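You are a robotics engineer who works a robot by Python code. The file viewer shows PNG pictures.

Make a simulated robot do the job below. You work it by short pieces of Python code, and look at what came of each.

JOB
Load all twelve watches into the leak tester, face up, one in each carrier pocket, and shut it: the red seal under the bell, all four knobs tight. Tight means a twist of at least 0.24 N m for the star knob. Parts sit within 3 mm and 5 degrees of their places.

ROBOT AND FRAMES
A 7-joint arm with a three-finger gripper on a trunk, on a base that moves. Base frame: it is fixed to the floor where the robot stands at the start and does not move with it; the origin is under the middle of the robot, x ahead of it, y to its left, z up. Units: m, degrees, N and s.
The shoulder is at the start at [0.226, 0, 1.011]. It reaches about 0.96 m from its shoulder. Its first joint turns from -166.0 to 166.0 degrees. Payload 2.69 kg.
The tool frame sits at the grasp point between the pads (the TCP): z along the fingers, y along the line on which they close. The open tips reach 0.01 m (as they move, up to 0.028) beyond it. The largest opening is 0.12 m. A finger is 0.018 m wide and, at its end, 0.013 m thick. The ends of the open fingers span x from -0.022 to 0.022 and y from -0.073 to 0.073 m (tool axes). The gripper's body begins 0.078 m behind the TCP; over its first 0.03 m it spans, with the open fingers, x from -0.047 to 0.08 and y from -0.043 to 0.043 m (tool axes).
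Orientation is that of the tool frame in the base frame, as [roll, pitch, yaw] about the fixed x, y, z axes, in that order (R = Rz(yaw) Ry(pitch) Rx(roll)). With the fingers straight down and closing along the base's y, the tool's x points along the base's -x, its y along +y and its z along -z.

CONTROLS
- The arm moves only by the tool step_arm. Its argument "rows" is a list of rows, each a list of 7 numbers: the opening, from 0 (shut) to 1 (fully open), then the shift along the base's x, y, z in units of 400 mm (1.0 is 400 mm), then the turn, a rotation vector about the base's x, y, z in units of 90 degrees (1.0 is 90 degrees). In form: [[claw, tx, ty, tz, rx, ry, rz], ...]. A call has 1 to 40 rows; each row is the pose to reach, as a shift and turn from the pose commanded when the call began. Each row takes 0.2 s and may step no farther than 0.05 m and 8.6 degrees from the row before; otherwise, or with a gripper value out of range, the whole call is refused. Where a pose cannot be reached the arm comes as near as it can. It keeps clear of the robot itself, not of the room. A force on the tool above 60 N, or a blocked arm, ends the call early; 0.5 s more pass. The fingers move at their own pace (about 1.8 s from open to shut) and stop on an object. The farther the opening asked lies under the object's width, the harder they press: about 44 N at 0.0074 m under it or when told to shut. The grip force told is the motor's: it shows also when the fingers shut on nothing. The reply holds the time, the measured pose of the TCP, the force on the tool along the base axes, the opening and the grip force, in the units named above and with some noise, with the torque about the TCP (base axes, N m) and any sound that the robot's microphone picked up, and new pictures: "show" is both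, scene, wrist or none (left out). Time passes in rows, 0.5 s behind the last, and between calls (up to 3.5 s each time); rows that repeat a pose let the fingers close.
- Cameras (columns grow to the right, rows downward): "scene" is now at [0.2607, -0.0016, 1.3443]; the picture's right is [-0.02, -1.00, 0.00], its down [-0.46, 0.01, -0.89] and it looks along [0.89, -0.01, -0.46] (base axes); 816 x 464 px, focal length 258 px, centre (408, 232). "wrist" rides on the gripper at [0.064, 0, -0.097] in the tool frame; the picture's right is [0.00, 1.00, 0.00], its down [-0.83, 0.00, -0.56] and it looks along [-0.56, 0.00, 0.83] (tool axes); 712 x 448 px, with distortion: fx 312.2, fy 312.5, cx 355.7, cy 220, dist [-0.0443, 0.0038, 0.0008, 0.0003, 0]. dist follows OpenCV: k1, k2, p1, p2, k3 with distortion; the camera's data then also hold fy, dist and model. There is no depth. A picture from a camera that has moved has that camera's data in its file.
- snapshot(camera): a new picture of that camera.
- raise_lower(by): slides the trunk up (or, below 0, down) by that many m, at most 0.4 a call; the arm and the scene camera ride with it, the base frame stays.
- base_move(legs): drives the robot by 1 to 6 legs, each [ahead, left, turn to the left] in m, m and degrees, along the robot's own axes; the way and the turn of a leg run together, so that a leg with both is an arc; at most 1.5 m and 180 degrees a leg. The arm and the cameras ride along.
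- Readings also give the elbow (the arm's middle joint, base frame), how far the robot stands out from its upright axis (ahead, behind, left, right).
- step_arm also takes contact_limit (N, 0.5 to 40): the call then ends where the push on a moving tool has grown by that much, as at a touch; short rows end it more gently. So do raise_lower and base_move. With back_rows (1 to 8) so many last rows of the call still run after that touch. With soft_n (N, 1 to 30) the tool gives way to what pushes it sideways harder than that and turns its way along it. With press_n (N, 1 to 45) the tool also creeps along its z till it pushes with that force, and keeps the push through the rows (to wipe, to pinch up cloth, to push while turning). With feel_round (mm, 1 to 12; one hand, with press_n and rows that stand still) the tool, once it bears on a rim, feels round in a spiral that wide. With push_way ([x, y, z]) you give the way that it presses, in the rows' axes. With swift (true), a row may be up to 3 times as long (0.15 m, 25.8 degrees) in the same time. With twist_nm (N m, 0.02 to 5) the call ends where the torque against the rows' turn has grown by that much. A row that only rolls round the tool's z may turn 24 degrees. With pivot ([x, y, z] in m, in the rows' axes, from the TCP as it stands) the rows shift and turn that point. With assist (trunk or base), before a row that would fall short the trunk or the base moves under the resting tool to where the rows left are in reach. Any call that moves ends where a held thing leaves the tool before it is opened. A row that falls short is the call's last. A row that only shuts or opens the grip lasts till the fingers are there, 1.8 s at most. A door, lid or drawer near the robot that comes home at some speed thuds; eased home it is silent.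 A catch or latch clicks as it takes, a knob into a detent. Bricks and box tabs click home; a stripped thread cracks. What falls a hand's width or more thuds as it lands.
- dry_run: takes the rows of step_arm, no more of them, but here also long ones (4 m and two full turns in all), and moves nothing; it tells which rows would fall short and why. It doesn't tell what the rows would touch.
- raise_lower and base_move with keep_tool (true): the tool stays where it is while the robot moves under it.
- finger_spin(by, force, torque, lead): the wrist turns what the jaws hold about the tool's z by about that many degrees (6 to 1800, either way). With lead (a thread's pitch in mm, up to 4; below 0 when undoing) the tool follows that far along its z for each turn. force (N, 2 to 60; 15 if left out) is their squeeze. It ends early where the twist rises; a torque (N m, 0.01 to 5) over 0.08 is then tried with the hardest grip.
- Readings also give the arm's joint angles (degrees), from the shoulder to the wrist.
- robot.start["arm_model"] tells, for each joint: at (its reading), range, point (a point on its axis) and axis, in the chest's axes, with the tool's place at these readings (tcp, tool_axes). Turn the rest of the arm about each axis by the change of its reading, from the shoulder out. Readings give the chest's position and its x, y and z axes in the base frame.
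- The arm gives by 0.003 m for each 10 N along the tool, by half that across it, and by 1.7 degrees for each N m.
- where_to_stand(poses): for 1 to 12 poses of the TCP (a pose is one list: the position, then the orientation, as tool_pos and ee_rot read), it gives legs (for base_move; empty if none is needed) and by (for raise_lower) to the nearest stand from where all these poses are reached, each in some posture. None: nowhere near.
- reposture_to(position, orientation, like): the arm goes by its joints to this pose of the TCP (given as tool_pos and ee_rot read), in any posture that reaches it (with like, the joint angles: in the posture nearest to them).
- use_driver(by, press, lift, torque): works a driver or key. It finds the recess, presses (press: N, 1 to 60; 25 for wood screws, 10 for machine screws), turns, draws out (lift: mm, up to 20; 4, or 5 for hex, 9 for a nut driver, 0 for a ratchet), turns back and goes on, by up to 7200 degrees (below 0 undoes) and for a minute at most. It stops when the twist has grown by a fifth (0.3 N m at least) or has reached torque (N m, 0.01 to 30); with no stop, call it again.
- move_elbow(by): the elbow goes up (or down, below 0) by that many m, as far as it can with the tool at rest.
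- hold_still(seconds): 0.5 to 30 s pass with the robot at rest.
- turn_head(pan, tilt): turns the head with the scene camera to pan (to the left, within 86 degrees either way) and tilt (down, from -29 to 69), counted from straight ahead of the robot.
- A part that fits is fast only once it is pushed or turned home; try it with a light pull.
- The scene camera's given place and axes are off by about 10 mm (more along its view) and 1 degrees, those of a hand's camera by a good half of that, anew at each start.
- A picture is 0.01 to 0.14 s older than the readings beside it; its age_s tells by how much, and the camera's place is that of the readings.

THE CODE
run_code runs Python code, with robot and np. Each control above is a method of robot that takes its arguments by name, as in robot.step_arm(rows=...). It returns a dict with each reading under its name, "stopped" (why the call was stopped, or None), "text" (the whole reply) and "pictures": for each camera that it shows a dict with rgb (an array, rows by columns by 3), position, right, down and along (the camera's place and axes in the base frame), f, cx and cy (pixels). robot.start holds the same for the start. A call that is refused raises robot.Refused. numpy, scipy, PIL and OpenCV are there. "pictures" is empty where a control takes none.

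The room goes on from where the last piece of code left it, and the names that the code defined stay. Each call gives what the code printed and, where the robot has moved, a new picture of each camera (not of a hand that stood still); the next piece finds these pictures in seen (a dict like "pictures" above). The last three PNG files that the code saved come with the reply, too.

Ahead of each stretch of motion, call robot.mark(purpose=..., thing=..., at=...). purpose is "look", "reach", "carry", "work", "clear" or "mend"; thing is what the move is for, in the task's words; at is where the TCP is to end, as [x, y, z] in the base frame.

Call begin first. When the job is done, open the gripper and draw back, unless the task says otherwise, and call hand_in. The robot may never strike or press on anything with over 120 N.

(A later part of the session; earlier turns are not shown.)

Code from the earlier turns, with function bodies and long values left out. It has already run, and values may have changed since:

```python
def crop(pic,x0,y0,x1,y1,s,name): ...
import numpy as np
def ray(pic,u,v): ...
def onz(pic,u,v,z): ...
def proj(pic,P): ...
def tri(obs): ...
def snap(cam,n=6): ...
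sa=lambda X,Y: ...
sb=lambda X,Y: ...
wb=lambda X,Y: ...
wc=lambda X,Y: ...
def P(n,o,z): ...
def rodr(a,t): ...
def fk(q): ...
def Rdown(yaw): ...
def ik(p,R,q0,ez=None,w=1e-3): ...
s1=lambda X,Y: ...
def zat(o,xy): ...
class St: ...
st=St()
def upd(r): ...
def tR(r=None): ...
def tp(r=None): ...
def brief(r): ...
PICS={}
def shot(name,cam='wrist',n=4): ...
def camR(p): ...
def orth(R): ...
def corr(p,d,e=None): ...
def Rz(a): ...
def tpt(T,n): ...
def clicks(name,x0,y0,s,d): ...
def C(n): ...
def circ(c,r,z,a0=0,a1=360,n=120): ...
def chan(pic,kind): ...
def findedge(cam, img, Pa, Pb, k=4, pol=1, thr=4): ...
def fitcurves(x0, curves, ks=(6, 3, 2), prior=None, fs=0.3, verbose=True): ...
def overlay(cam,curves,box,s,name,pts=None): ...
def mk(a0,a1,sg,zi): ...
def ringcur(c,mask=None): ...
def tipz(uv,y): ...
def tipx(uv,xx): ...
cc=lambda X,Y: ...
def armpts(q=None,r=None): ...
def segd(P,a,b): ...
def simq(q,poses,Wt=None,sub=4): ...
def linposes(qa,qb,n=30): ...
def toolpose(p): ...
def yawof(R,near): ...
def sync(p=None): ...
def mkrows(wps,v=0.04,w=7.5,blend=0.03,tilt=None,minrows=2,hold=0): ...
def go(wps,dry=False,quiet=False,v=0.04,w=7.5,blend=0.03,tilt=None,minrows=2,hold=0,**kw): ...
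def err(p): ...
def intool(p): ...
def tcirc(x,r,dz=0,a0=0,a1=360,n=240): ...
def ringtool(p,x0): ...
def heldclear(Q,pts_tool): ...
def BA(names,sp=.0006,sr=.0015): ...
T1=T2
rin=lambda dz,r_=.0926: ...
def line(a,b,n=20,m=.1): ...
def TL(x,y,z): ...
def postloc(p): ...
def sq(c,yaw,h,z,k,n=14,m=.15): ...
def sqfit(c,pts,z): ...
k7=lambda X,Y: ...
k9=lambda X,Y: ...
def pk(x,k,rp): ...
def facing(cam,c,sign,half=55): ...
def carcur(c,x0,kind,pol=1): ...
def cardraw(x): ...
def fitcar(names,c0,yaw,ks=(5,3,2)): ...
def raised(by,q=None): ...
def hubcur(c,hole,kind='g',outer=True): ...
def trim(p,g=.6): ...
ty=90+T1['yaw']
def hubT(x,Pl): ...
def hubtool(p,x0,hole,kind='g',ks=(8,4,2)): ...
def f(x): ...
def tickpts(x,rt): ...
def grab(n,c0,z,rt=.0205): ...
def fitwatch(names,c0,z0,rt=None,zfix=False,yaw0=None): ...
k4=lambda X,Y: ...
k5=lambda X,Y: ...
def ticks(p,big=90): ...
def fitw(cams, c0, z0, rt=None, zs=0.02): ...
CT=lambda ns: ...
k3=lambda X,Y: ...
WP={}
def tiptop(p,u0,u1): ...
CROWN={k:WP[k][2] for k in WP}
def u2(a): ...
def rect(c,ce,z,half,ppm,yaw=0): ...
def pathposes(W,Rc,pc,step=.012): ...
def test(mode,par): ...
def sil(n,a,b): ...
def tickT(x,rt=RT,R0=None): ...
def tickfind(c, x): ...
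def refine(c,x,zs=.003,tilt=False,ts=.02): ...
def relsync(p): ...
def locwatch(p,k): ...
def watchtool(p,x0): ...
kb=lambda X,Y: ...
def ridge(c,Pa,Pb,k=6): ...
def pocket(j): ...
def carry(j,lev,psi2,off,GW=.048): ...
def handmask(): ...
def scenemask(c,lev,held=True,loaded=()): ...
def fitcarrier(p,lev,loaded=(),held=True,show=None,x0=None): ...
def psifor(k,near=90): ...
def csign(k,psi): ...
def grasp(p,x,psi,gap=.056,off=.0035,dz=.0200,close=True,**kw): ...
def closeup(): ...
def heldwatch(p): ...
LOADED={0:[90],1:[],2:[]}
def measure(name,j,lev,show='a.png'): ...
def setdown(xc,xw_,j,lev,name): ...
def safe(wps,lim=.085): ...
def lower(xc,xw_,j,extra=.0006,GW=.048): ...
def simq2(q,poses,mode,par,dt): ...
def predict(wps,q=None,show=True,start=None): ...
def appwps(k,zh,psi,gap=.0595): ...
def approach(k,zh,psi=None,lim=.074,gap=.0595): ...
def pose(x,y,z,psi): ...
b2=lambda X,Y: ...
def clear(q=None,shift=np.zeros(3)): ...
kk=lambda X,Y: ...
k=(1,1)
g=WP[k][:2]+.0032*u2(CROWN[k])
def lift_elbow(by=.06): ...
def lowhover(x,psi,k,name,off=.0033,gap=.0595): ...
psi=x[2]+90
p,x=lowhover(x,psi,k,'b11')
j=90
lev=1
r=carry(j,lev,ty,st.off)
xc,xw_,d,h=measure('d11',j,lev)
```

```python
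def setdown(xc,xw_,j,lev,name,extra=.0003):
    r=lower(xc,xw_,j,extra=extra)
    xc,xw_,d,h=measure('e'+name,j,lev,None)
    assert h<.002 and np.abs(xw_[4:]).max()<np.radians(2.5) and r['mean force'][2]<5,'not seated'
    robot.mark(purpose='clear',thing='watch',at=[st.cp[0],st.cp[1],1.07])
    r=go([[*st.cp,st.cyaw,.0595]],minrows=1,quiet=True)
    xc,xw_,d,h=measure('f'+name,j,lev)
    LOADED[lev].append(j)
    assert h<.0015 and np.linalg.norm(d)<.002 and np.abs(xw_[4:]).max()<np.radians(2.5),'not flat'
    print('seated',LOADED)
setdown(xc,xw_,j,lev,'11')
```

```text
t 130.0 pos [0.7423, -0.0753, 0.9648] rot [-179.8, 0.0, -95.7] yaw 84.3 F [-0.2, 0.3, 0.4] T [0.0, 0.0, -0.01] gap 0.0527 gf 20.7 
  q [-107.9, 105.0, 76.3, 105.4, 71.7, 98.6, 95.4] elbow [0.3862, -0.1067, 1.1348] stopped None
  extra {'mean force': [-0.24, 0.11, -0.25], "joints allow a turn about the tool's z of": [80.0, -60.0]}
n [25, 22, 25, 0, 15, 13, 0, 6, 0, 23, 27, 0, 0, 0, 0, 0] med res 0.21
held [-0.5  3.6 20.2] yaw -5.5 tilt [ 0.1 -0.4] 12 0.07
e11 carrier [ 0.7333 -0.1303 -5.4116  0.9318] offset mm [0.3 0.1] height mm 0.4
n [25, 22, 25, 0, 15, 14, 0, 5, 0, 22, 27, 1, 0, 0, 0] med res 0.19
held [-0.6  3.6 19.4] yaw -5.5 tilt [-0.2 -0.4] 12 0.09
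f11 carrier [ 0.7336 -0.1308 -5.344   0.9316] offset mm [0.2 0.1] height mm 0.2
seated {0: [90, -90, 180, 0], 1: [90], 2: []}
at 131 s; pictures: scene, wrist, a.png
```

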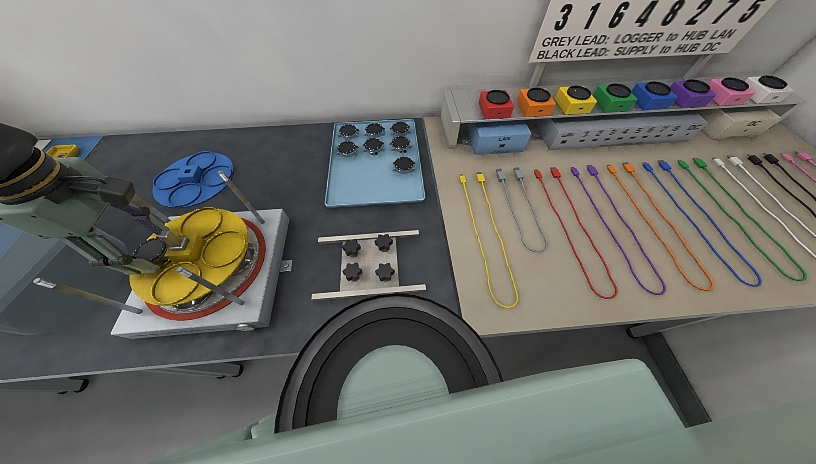

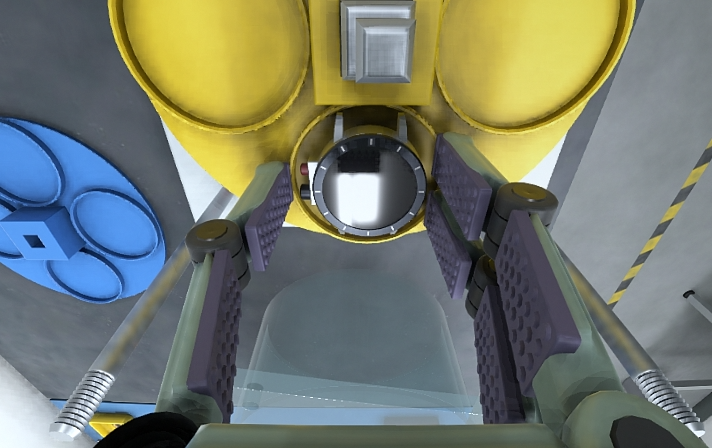

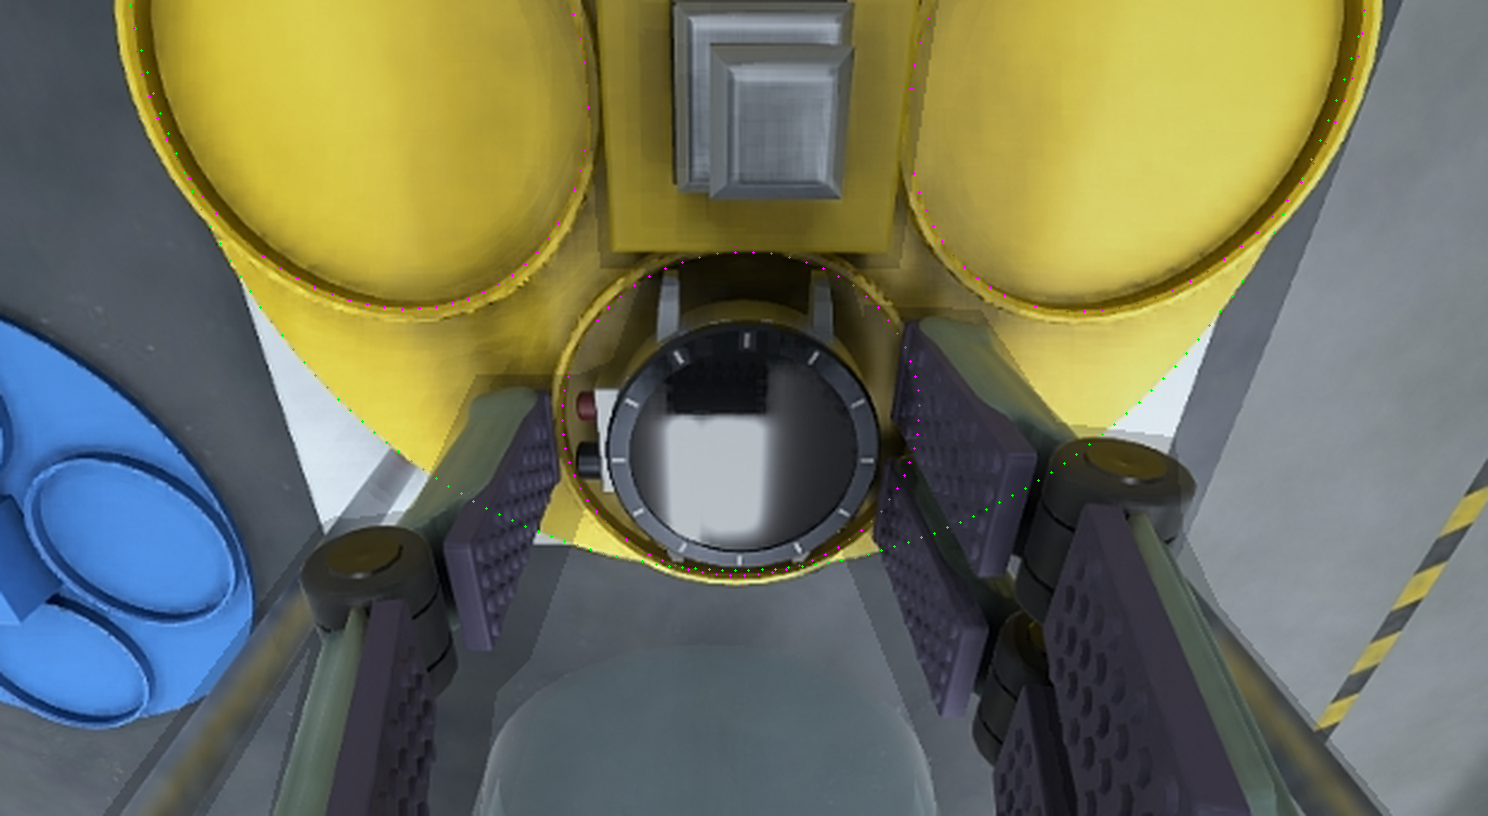

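```python
for kk_ in [(1,2),(2,0),(3,0),(3,1),(2,1),(3,2),(2,2)]:
    w=appwps(kk_,.96,psifor(kk_));res=predict(w+[[*w[-1][:2],.886,w[-1][3]]],show=False)
    print(kk_,'to .96',np.min([c for _,c in res[:-1]],0),res[-2][0][:2].round(0),'grasp',res[-1][1],res[-1][0][:2].round(0))
```

```text
(1, 2) to .96 [0.12  0.146] [-43. 110.] grasp [0.095 0.115] [-43. 104.]
(2, 0) to .96 [0.099 0.124] [-47. 107.] grasp [0.07  0.085] [-48. 101.]
(3, 0) to .96 [0.113 0.119] [-34. 106.] grasp [0.09  0.081] [-36. 100.]
(3, 1) to .96 [0.119 0.127] [-29. 106.] grasp [0.092 0.092] [-31. 100.]
(2, 1) to .96 [0.114 0.134] [-41. 108.] grasp [0.088 0.094] [-42. 102.]
(3, 2) to .96 [0.124 0.143] [-23. 106.] grasp [0.108 0.108] [-24. 101.]
(2, 2) to .96 [0.124 0.137] [-34. 108.] grasp [0.102 0.101] [-34. 102.]
at 131 s; pictures: none, as the robot has not moved
```

```python
k=(1,2);r=approach(k,.9)
p=shot('a12');x=locwatch(p,k)
off=grasp(p,x,x[2]+90,gap=.0595,off=.0033,dz=.0197);print(clear())
j=-90
r=carry(j,lev,ty,st.off)
xc,xw_,d,h=measure('d12',j,lev)
```

```text
predicted clearance 0.101 end q [-43. 106.  87. 103.  74.  89.  39.]
t 134.9 pos [0.9489, -0.5327, 0.9019] rot [179.9, -0.1, -99.5] yaw 80.5 F [-0.1, 0.4, -0.8] T [0.0, -0.01, 0.0] gap 0.0596 gf 0.0 
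  q [-42.5, 106.7, 88.1, 103.1, 73.2, 88.0, 39.4] elbow [0.7425, -0.2396, 1.14] stopped None
  extra {"joints allow a turn about the tool's z of": [130.0, -210.0]}
clear [0.106 0.129]
watch (1, 2) [ 0.9436 -0.5282 -9.4763  0.8654] 10 0.07
t 136.2 pos [0.948, -0.5303, 0.8865] rot [179.9, -0.1, -99.5] yaw 80.5 F [0.2, 0.1, -0.8] T [-0.02, -0.01, 0.0] gap 0.0596 gf 0.0 
  q [-43.1, 105.7, 89.3, 104.0, 74.5, 86.9, 39.4] elbow [0.7401, -0.2338, 1.1318] stopped None
  extra {"joints allow a turn about the tool's z of": [130.0, -210.0]}
in tool [ 0.9  3.3 20.3] 10 0.1
gap 0.0528 grip 20.5
held [ 0.9  3.5 20.3] yaw off 0.3 11 0.04
[0.099 0.122]
predicted clearance 0.102 end q [-110.  109.   71.  121.   64.   95.   80.]
t 141.1 pos [0.7317, -0.1853, 0.9761] rot [-179.7, 0.0, -95.8] yaw 84.2 F [-0.8, 0.4, -0.9] T [0.02, -0.01, -0.01] gap 0.0528 gf 20.7 
  q [-107.9, 104.2, 68.5, 121.3, 66.5, 99.8, 78.0] elbow [0.3874, -0.1076, 1.1337] stopped None
  extra {"joints allow a turn about the tool's z of": [100.0, -40.0]}
n [23, 16, 17, 16, 18, 19, 3, 11, 30, 10, 10, 1, 40, 0, 0, 29] med res 0.20
held [ 0.9  3.5 20.3] yaw -5.4 tilt [0.3 0.3] 12 0.07
d12 carrier [ 0.7347 -0.1317 -5.3048  0.9331] offset mm [ 0.  -1.8] height mm 9.9
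at 141 s; pictures: scene, wrist, a.png
```

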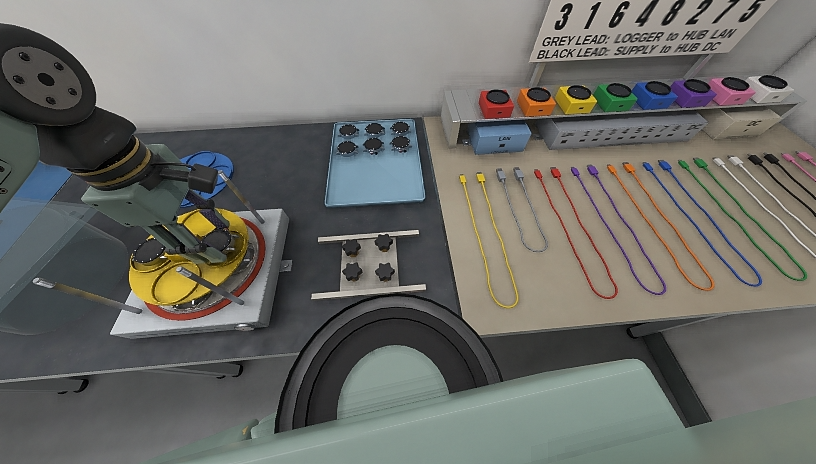

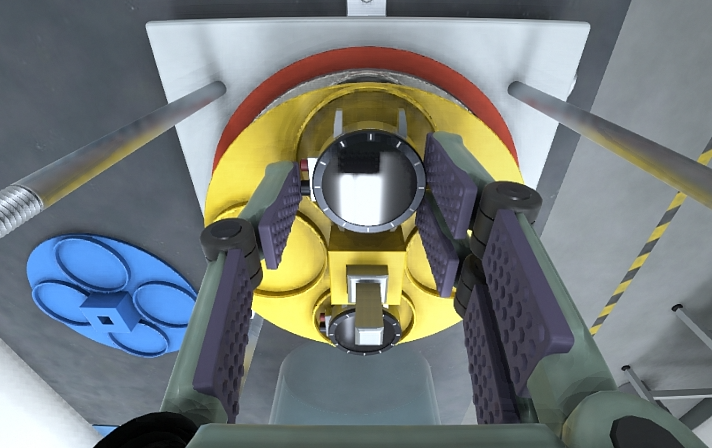

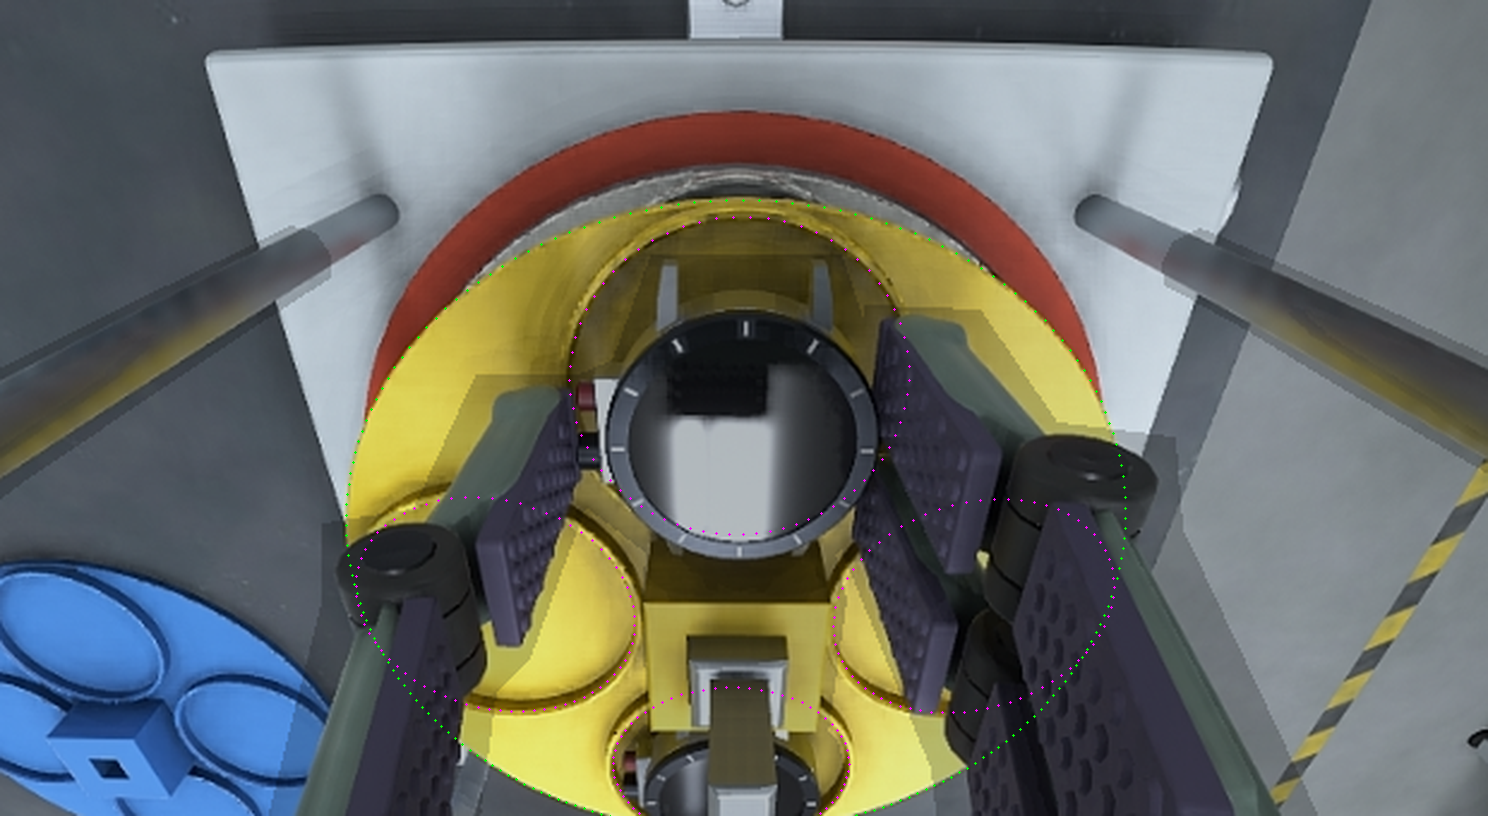

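```python
setdown(xc,xw_,j,lev,'12',extra=.0008)
k=(2,0);r=approach(k,.945)
p=shot('a20');x=locwatch(p,k)
predict([[*st.cp[:2],.886,st.cyaw]])
```

```text
t 142.8 pos [0.7337, -0.1881, 0.967] rot [-179.5, 0.1, -95.7] yaw 84.3 F [-1.5, 0.9, 3.1] T [-0.01, -0.09, 0.09] gap 0.0528 gf 20.4 
  q [-107.7, 103.6, 69.4, 122.2, 67.4, 98.9, 77.3] elbow [0.3874, -0.1073, 1.1288] stopped None
  extra {'mean force': [-0.56, 0.54, 2.26], "joints allow a turn about the tool's z of": [100.0, -40.0]}
n [24, 17, 17, 10, 16, 20, 2, 12, 19, 10, 10, 0, 35, 0, 0, 13] med res 0.53
held [ 0.9  3.5 20.3] yaw -5.4 tilt [ 0.2 -0. ] 12 0.05
e12 carrier [ 0.7334 -0.1312 -6.6575  0.9338] offset mm [-3.7  1.5] height mm -1.3
n [24, 17, 17, 12, 17, 15, 3, 11, 25, 9, 9, 2, 37, 2, 0, 17] med res 0.18
held [ 0.6  3.7 18.9] yaw -4.8 tilt [-4.3 -1.9] 11 0.06
f12 carrier [ 0.7345 -0.1311 -5.4372  0.9321] offset mm [-1.6  1.3] height mm 0.9
Traceback (most recent call last):
  File "code96", line 2, in <module>
    setdown(xc,xw_,j,lev,'12',extra=.0008)
    ~~~~~~~^^^^^^^^^^^^^^^^^^^^^^^^^^^^^^^
  File "code93", line 10, in setdown
    assert h<.0015 and np.linalg.norm(d)<.002 and np.abs(xw_[4:]).max()<np.radians(2.5),'not flat'
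           ^^^^^^^^^^^^^^^^^^^^^^^^^^^^^^^^^^^^^^^^^^^^^^^^^^^^^^^^^^^^^^^^^^^^^^^^^^^^
AssertionError: not flat
at 143 s; pictures: scene, wrist, a.png
```

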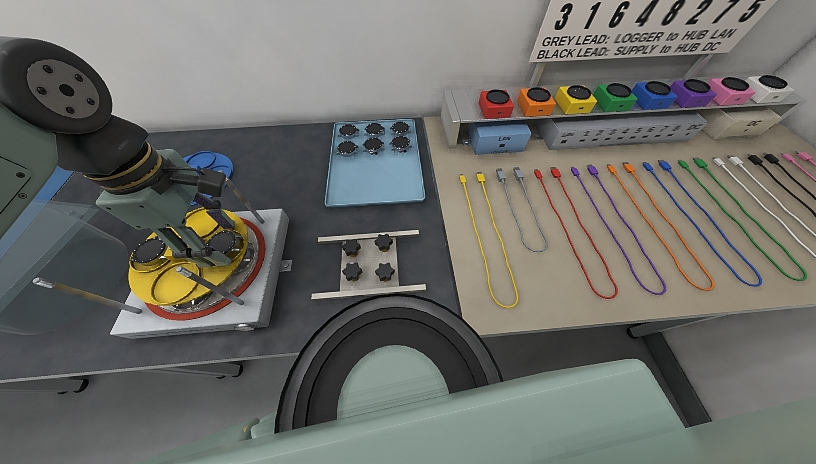

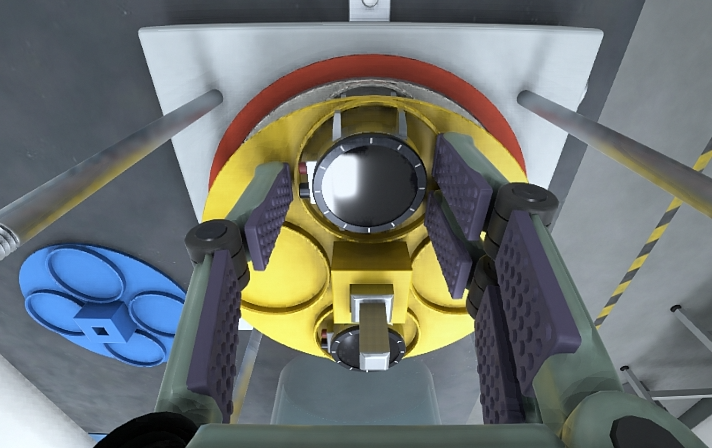

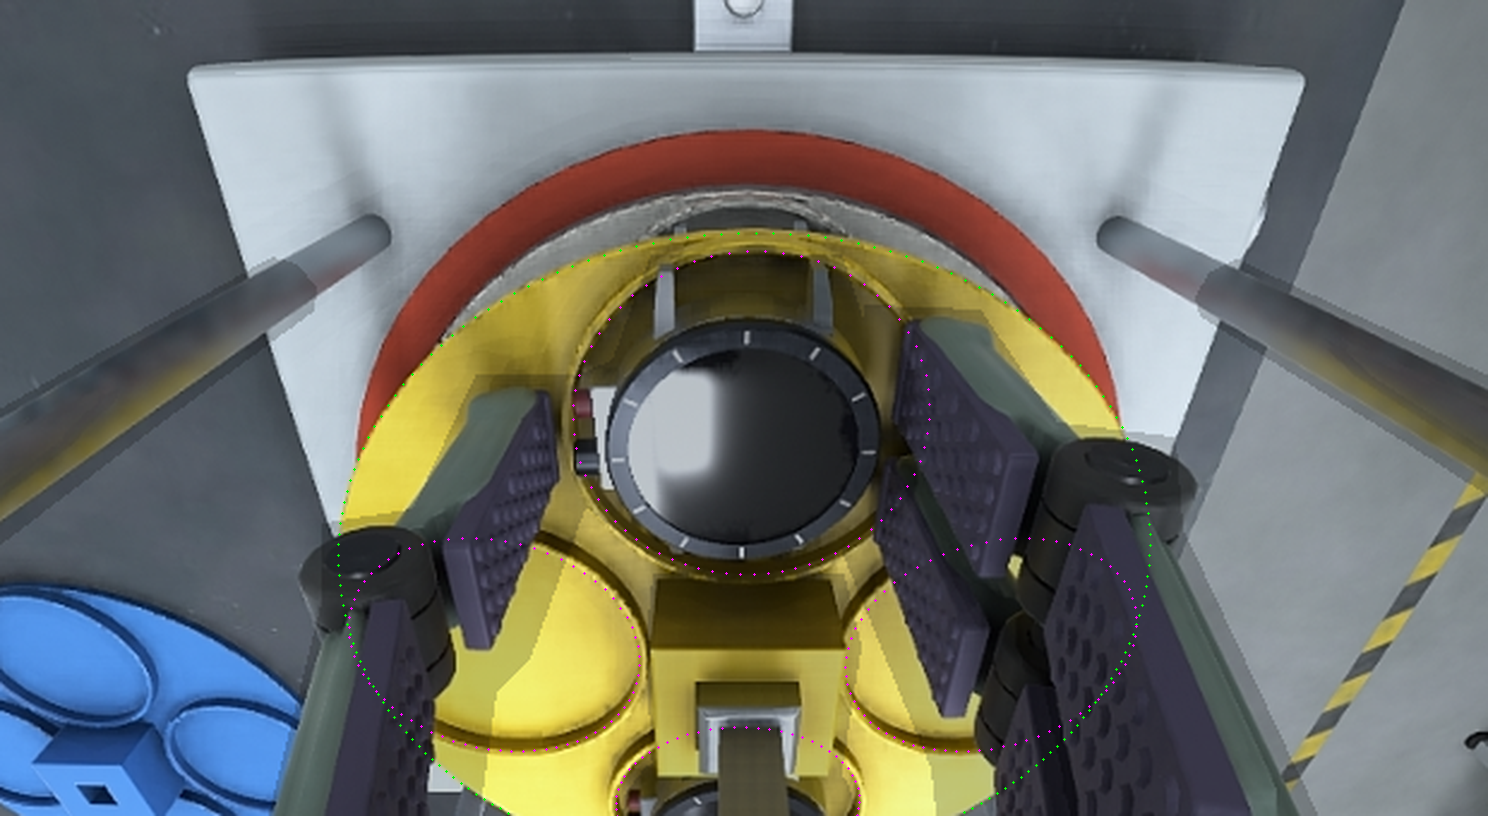

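```python
LOADED[1].remove(-90)
robot.mark(purpose='mend',thing='watch',at=list(st.cp+[-.0016,.0013,0]))
r=go([[*st.cp,st.cyaw,.048]],minrows=1,hold=1)
st.off=np.array([.0006,.0036,.019])
xc,xw_,d,h=measure('m12',j,lev,None)
a=st.cp+[d[0],d[1],.0005]
r=go([[*a,st.cyaw,.048]],minrows=2,hold=2)
xc,xw_,d,h=measure('m12b',j,lev)
```

```text
t 144.4 pos [0.7336, -0.1878, 0.9665] rot [-179.5, 0.0, -95.6] yaw 84.4 F [-0.5, 0.7, 0.3] T [-0.01, 0.02, 0.01] gap 0.0533 gf 21.4 
  q [-107.7, 103.5, 69.5, 122.3, 67.5, 98.9, 77.3] elbow [0.388, -0.1054, 1.1287] stopped None
  extra {'mean force': [0.11, -0.16, 0.34], "joints allow a turn about the tool's z of": [100.0, -40.0]}
n [24, 17, 17, 10, 16, 12, 1, 11, 25, 10, 10, 2, 38, 0, 0, 22] med res 0.19
held [ 0.6  3.8 19.2] yaw -4.8 tilt [-4.3 -2.6] 11 0.06
m12 carrier [ 0.7335 -0.13   -5.3221  0.9315] offset mm [-1.4  1.3] height mm 1.1
t 145.3 pos [0.7327, -0.1867, 0.967] rot [-179.5, 0.0, -95.6] yaw 84.4 F [0.7, -0.1, 0.0] T [0.01, 0.0, 0.03] gap 0.0533 gf 21.5 
  q [-107.9, 103.4, 69.5, 122.3, 67.5, 99.0, 77.5] elbow [0.3866, -0.1075, 1.1287] stopped None
  extra {'mean force': [0.24, -0.16, 0.12], "joints allow a turn about the tool's z of": [100.0, -40.0]}
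n [23, 16, 16, 10, 16, 17, 3, 11, 26, 11, 9, 2, 38, 0, 0, 25] med res 0.20
held [ 0.5  3.8 19.2] yaw -4.9 tilt [-4.2 -2.5] 11 0.07
m12b carrier [ 0.7346 -0.1299 -5.3633  0.9325] offset mm [-0.6  0. ] height mm 1.0
at 145 s; pictures: scene, wrist, a.png
```

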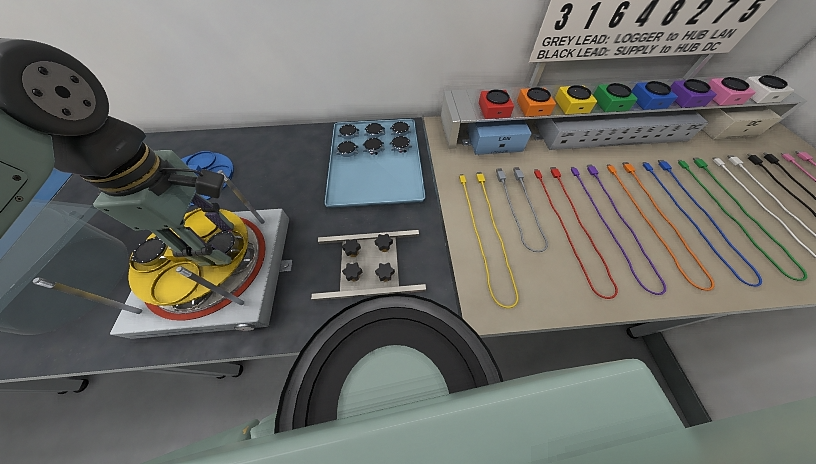

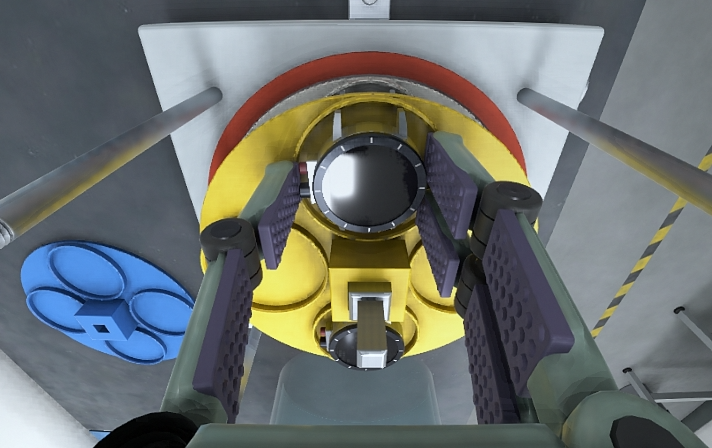

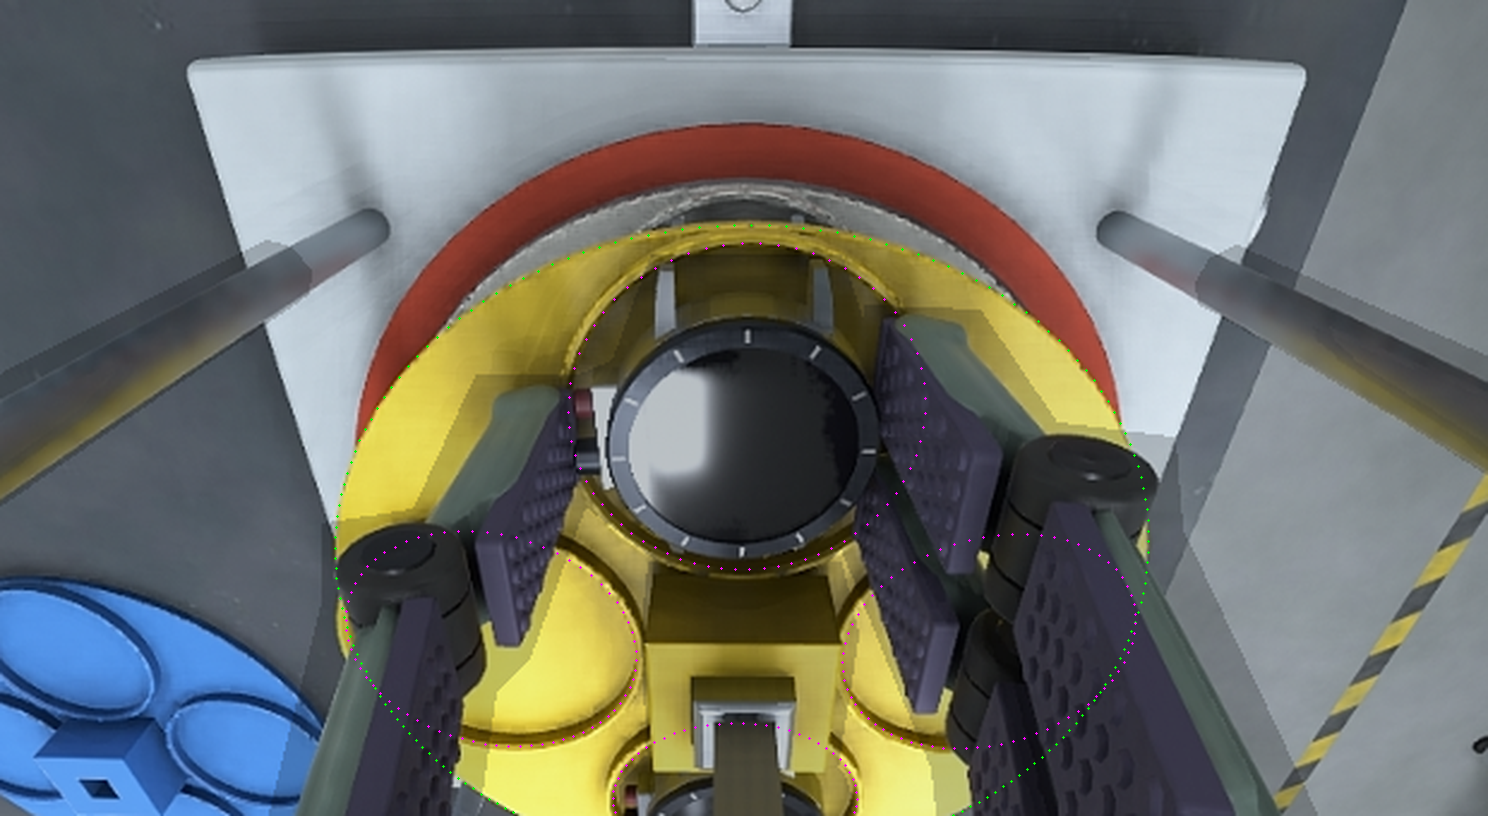

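```python
a=st.cp+[-.0010,.0007,0]
r=go([[*a,st.cyaw,.048]],minrows=1,hold=1,quiet=True)
r=go([[*a,st.cyaw,.0595]],minrows=1,quiet=True)
st.off=np.array([.0005,.0036,.0205])
xc,xw_,d,h=measure('m12c',j,lev)
```

```text
n [23, 16, 16, 10, 17, 15, 2, 10, 26, 11, 10, 2, 39, 1, 0, 23] med res 0.16
held [ 0.5  3.5 19.9] yaw -5.4 tilt [-3.1  0. ] 11 0.08
m12c carrier [ 0.7348 -0.1306 -5.297   0.9316] offset mm [ 0.1 -0.2] height mm 0.3
at 146 s; pictures: scene, wrist, a.png
```

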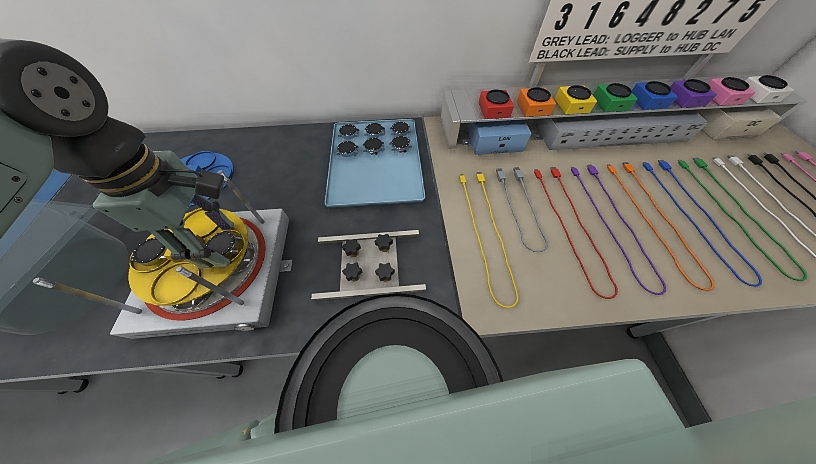

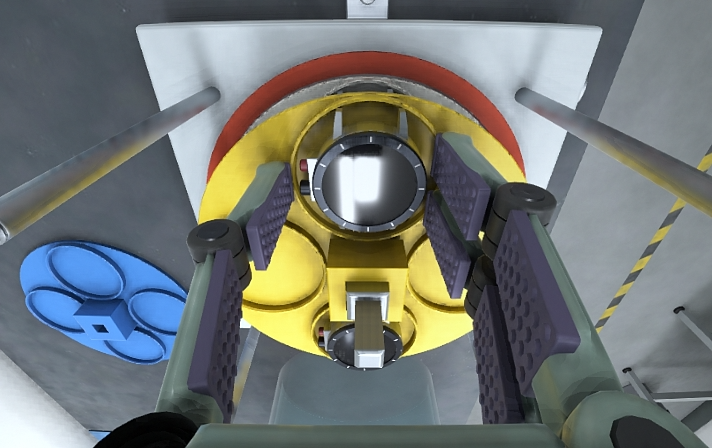

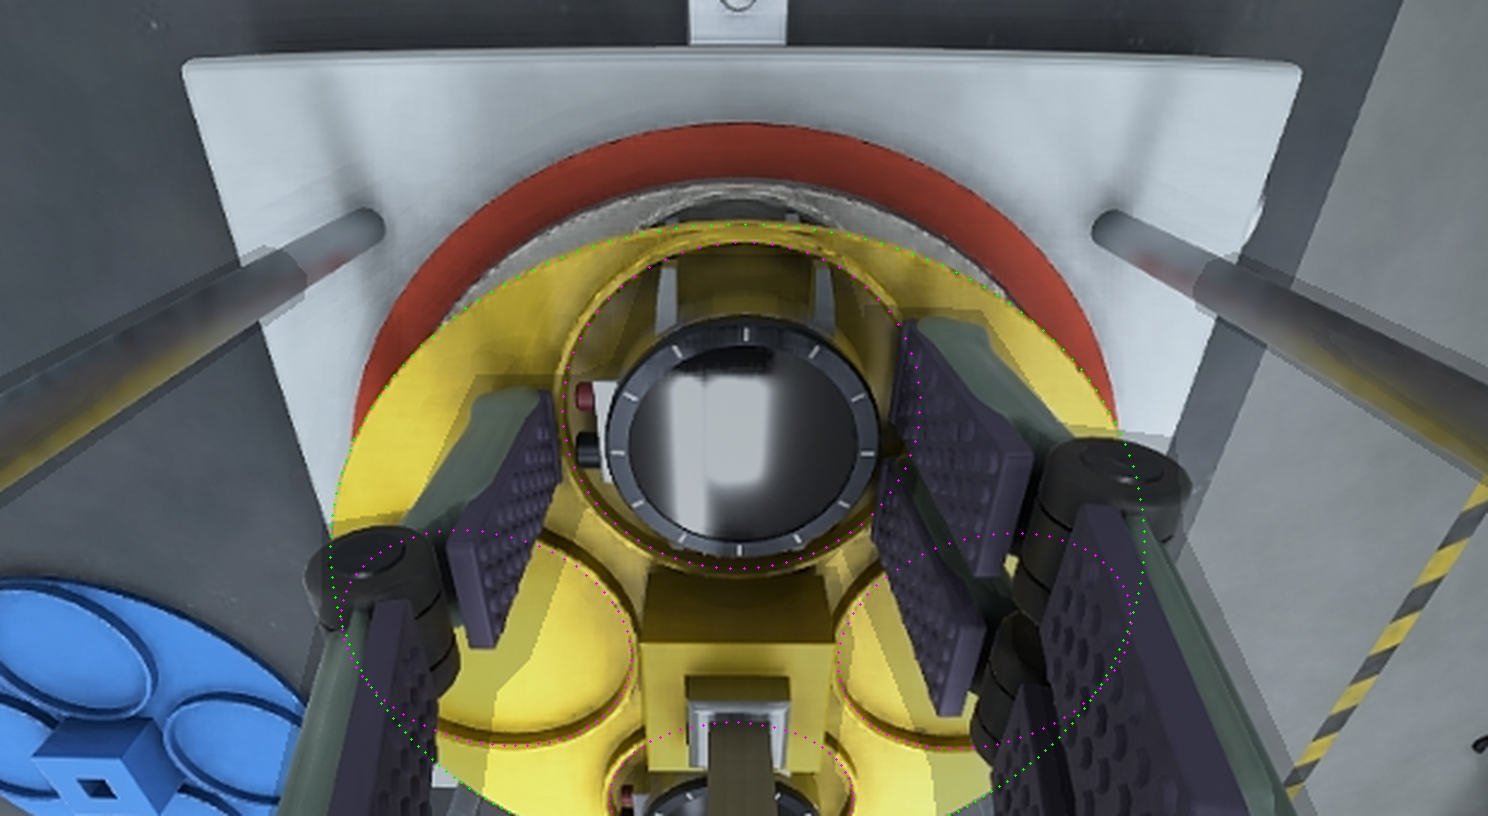

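```python
xc,xw_,d,h=measure('m12d',j,lev,None)
crop(PICS['m12d'],280,80,460,250,7,'a.png');crop(PICS['f01'],280,80,460,250,7,'b.png')
print(st.r['finger_gap'])
```

```text
n [23, 16, 16, 10, 17, 15, 2, 10, 26, 11, 10, 2, 39, 1, 0, 23] med res 0.19
held [ 0.5  3.5 19.9] yaw -5.4 tilt [-3.1  0. ] 11 0.08
m12d carrier [ 0.7348 -0.1306 -5.3065  0.9316] offset mm [ 0.1 -0.2] height mm 0.3
0.0591
at 146 s; pictures: a.png, b.png
```

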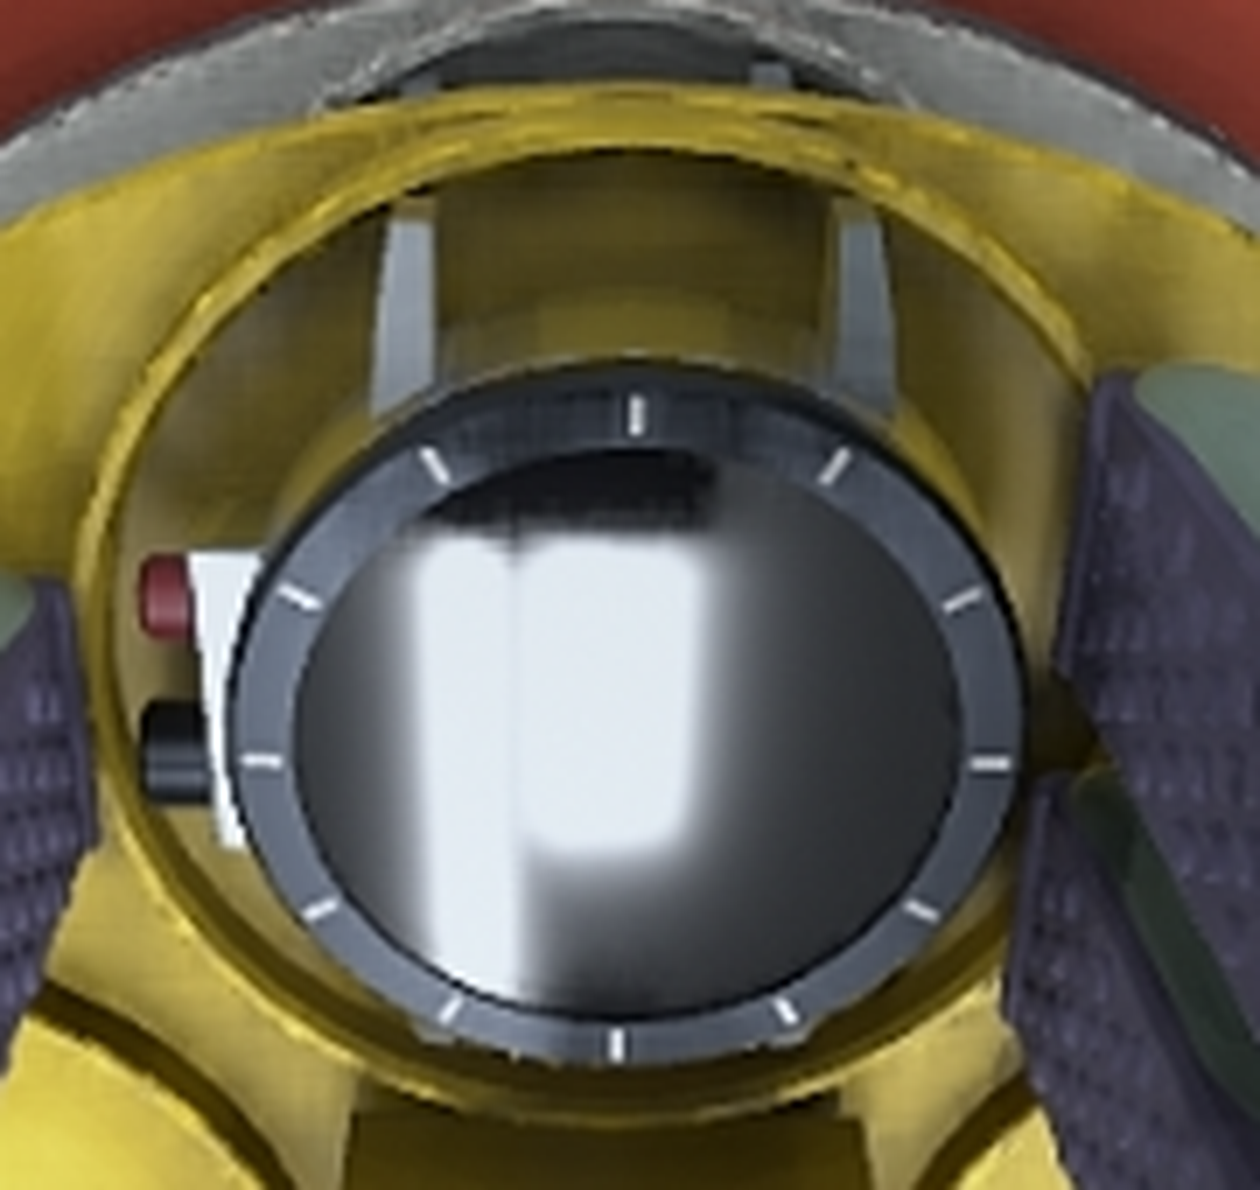

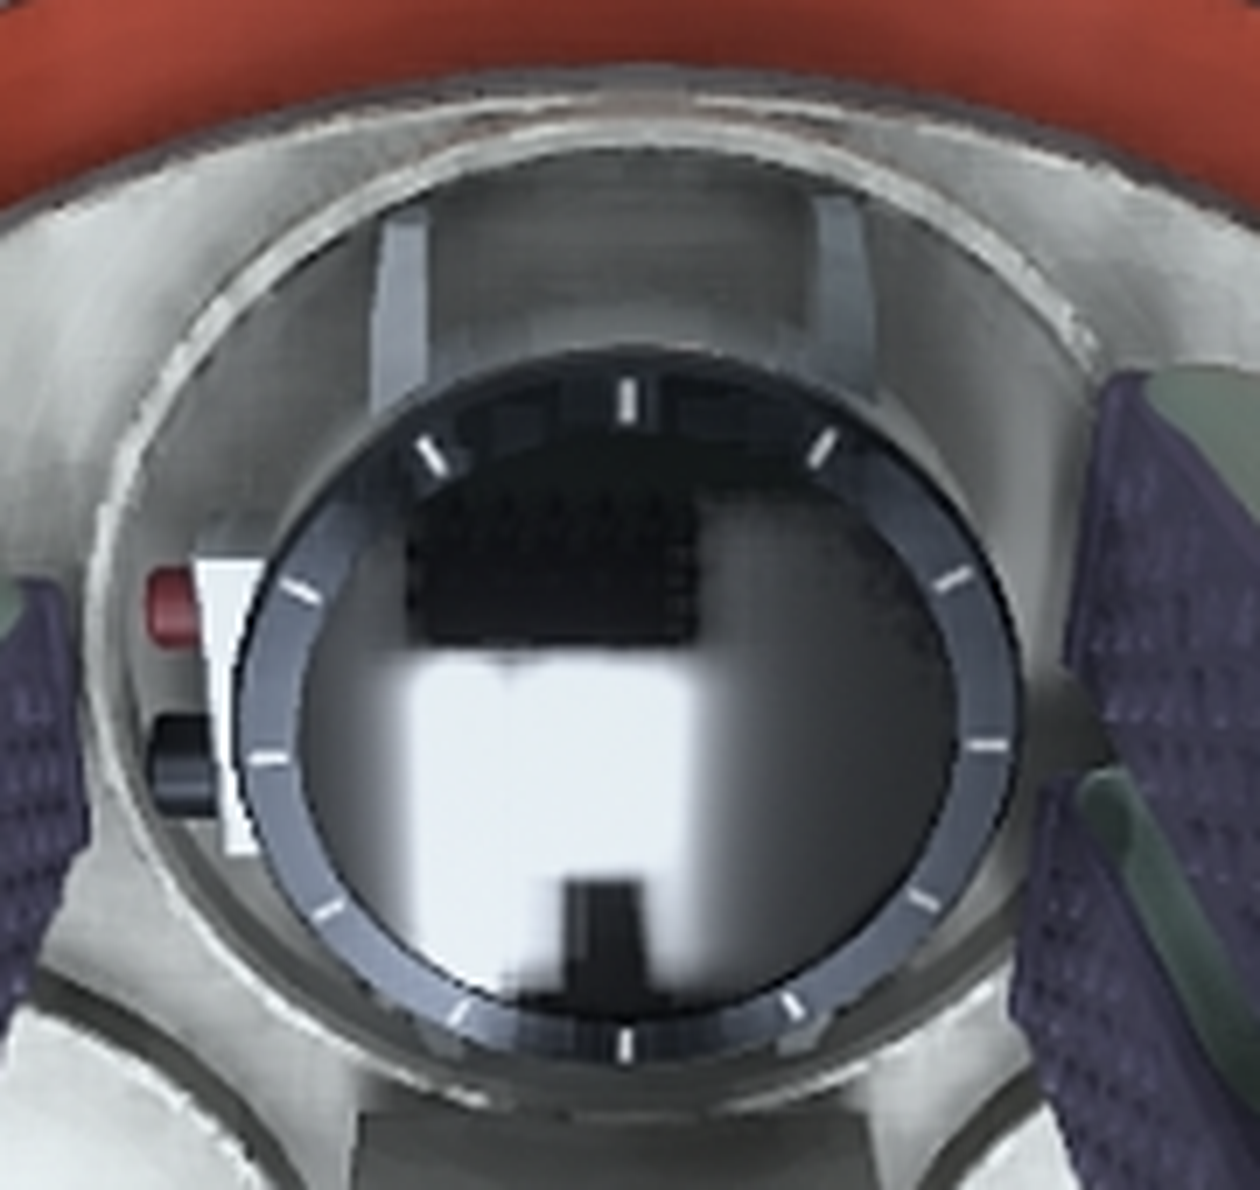

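```python
robot.mark(purpose='mend',thing='watch',at=list(st.cp+[.0001,.0011,0]))
r=go([[*st.cp,st.cyaw,.048]],minrows=1,hold=1,quiet=True)
a=st.cp+np.r_[.0011*u2(T1['yaw']+90),-.0006]
r=go([[*a,st.cyaw,.048]],minrows=2,hold=2)
xc,xw_,d,h=measure('m12e',j,lev,None)
r=go([[*a,st.cyaw,.0595]],minrows=1,hold=1,quiet=True)
xc,xw_,d,h=measure('m12f',j,lev)
```

```text
t 148.3 pos [0.7308, -0.1846, 0.9679] rot [-179.6, 0.0, -95.6] yaw 84.4 F [0.9, -0.4, -0.2] T [-0.01, 0.0, 0.03] gap 0.0527 gf 21.2 
  q [-108.3, 103.3, 69.4, 122.4, 67.6, 99.1, 77.7] elbow [0.3855, -0.1068, 1.1312] stopped None
  extra {'mean force': [-0.27, -0.18, 1.1], "joints allow a turn about the tool's z of": [100.0, -40.0]}
n [22, 15, 15, 10, 17, 12, 4, 11, 26, 12, 10, 3, 39, 0, 0, 25] med res 0.18
held [ 0.7  3.4 19.8] yaw -5.2 tilt [-3.2  0.1] 11 0.09
m12e carrier [ 0.7344 -0.1315 -5.3492  0.9313] offset mm [ 0.8 -1. ] height mm 0.5
n [22, 15, 15, 10, 18, 14, 4, 11, 26, 12, 10, 3, 39, 0, 0, 28] med res 0.19
held [ 0.9  3.3 20.9] yaw -5.9 tilt [ 0.4 -0.1] 12 0.08
m12f carrier [ 0.7344 -0.1315 -5.3291  0.9313] offset mm [ 0.8 -0.8] height mm -0.7
at 149 s; pictures: scene, wrist, a.png
```

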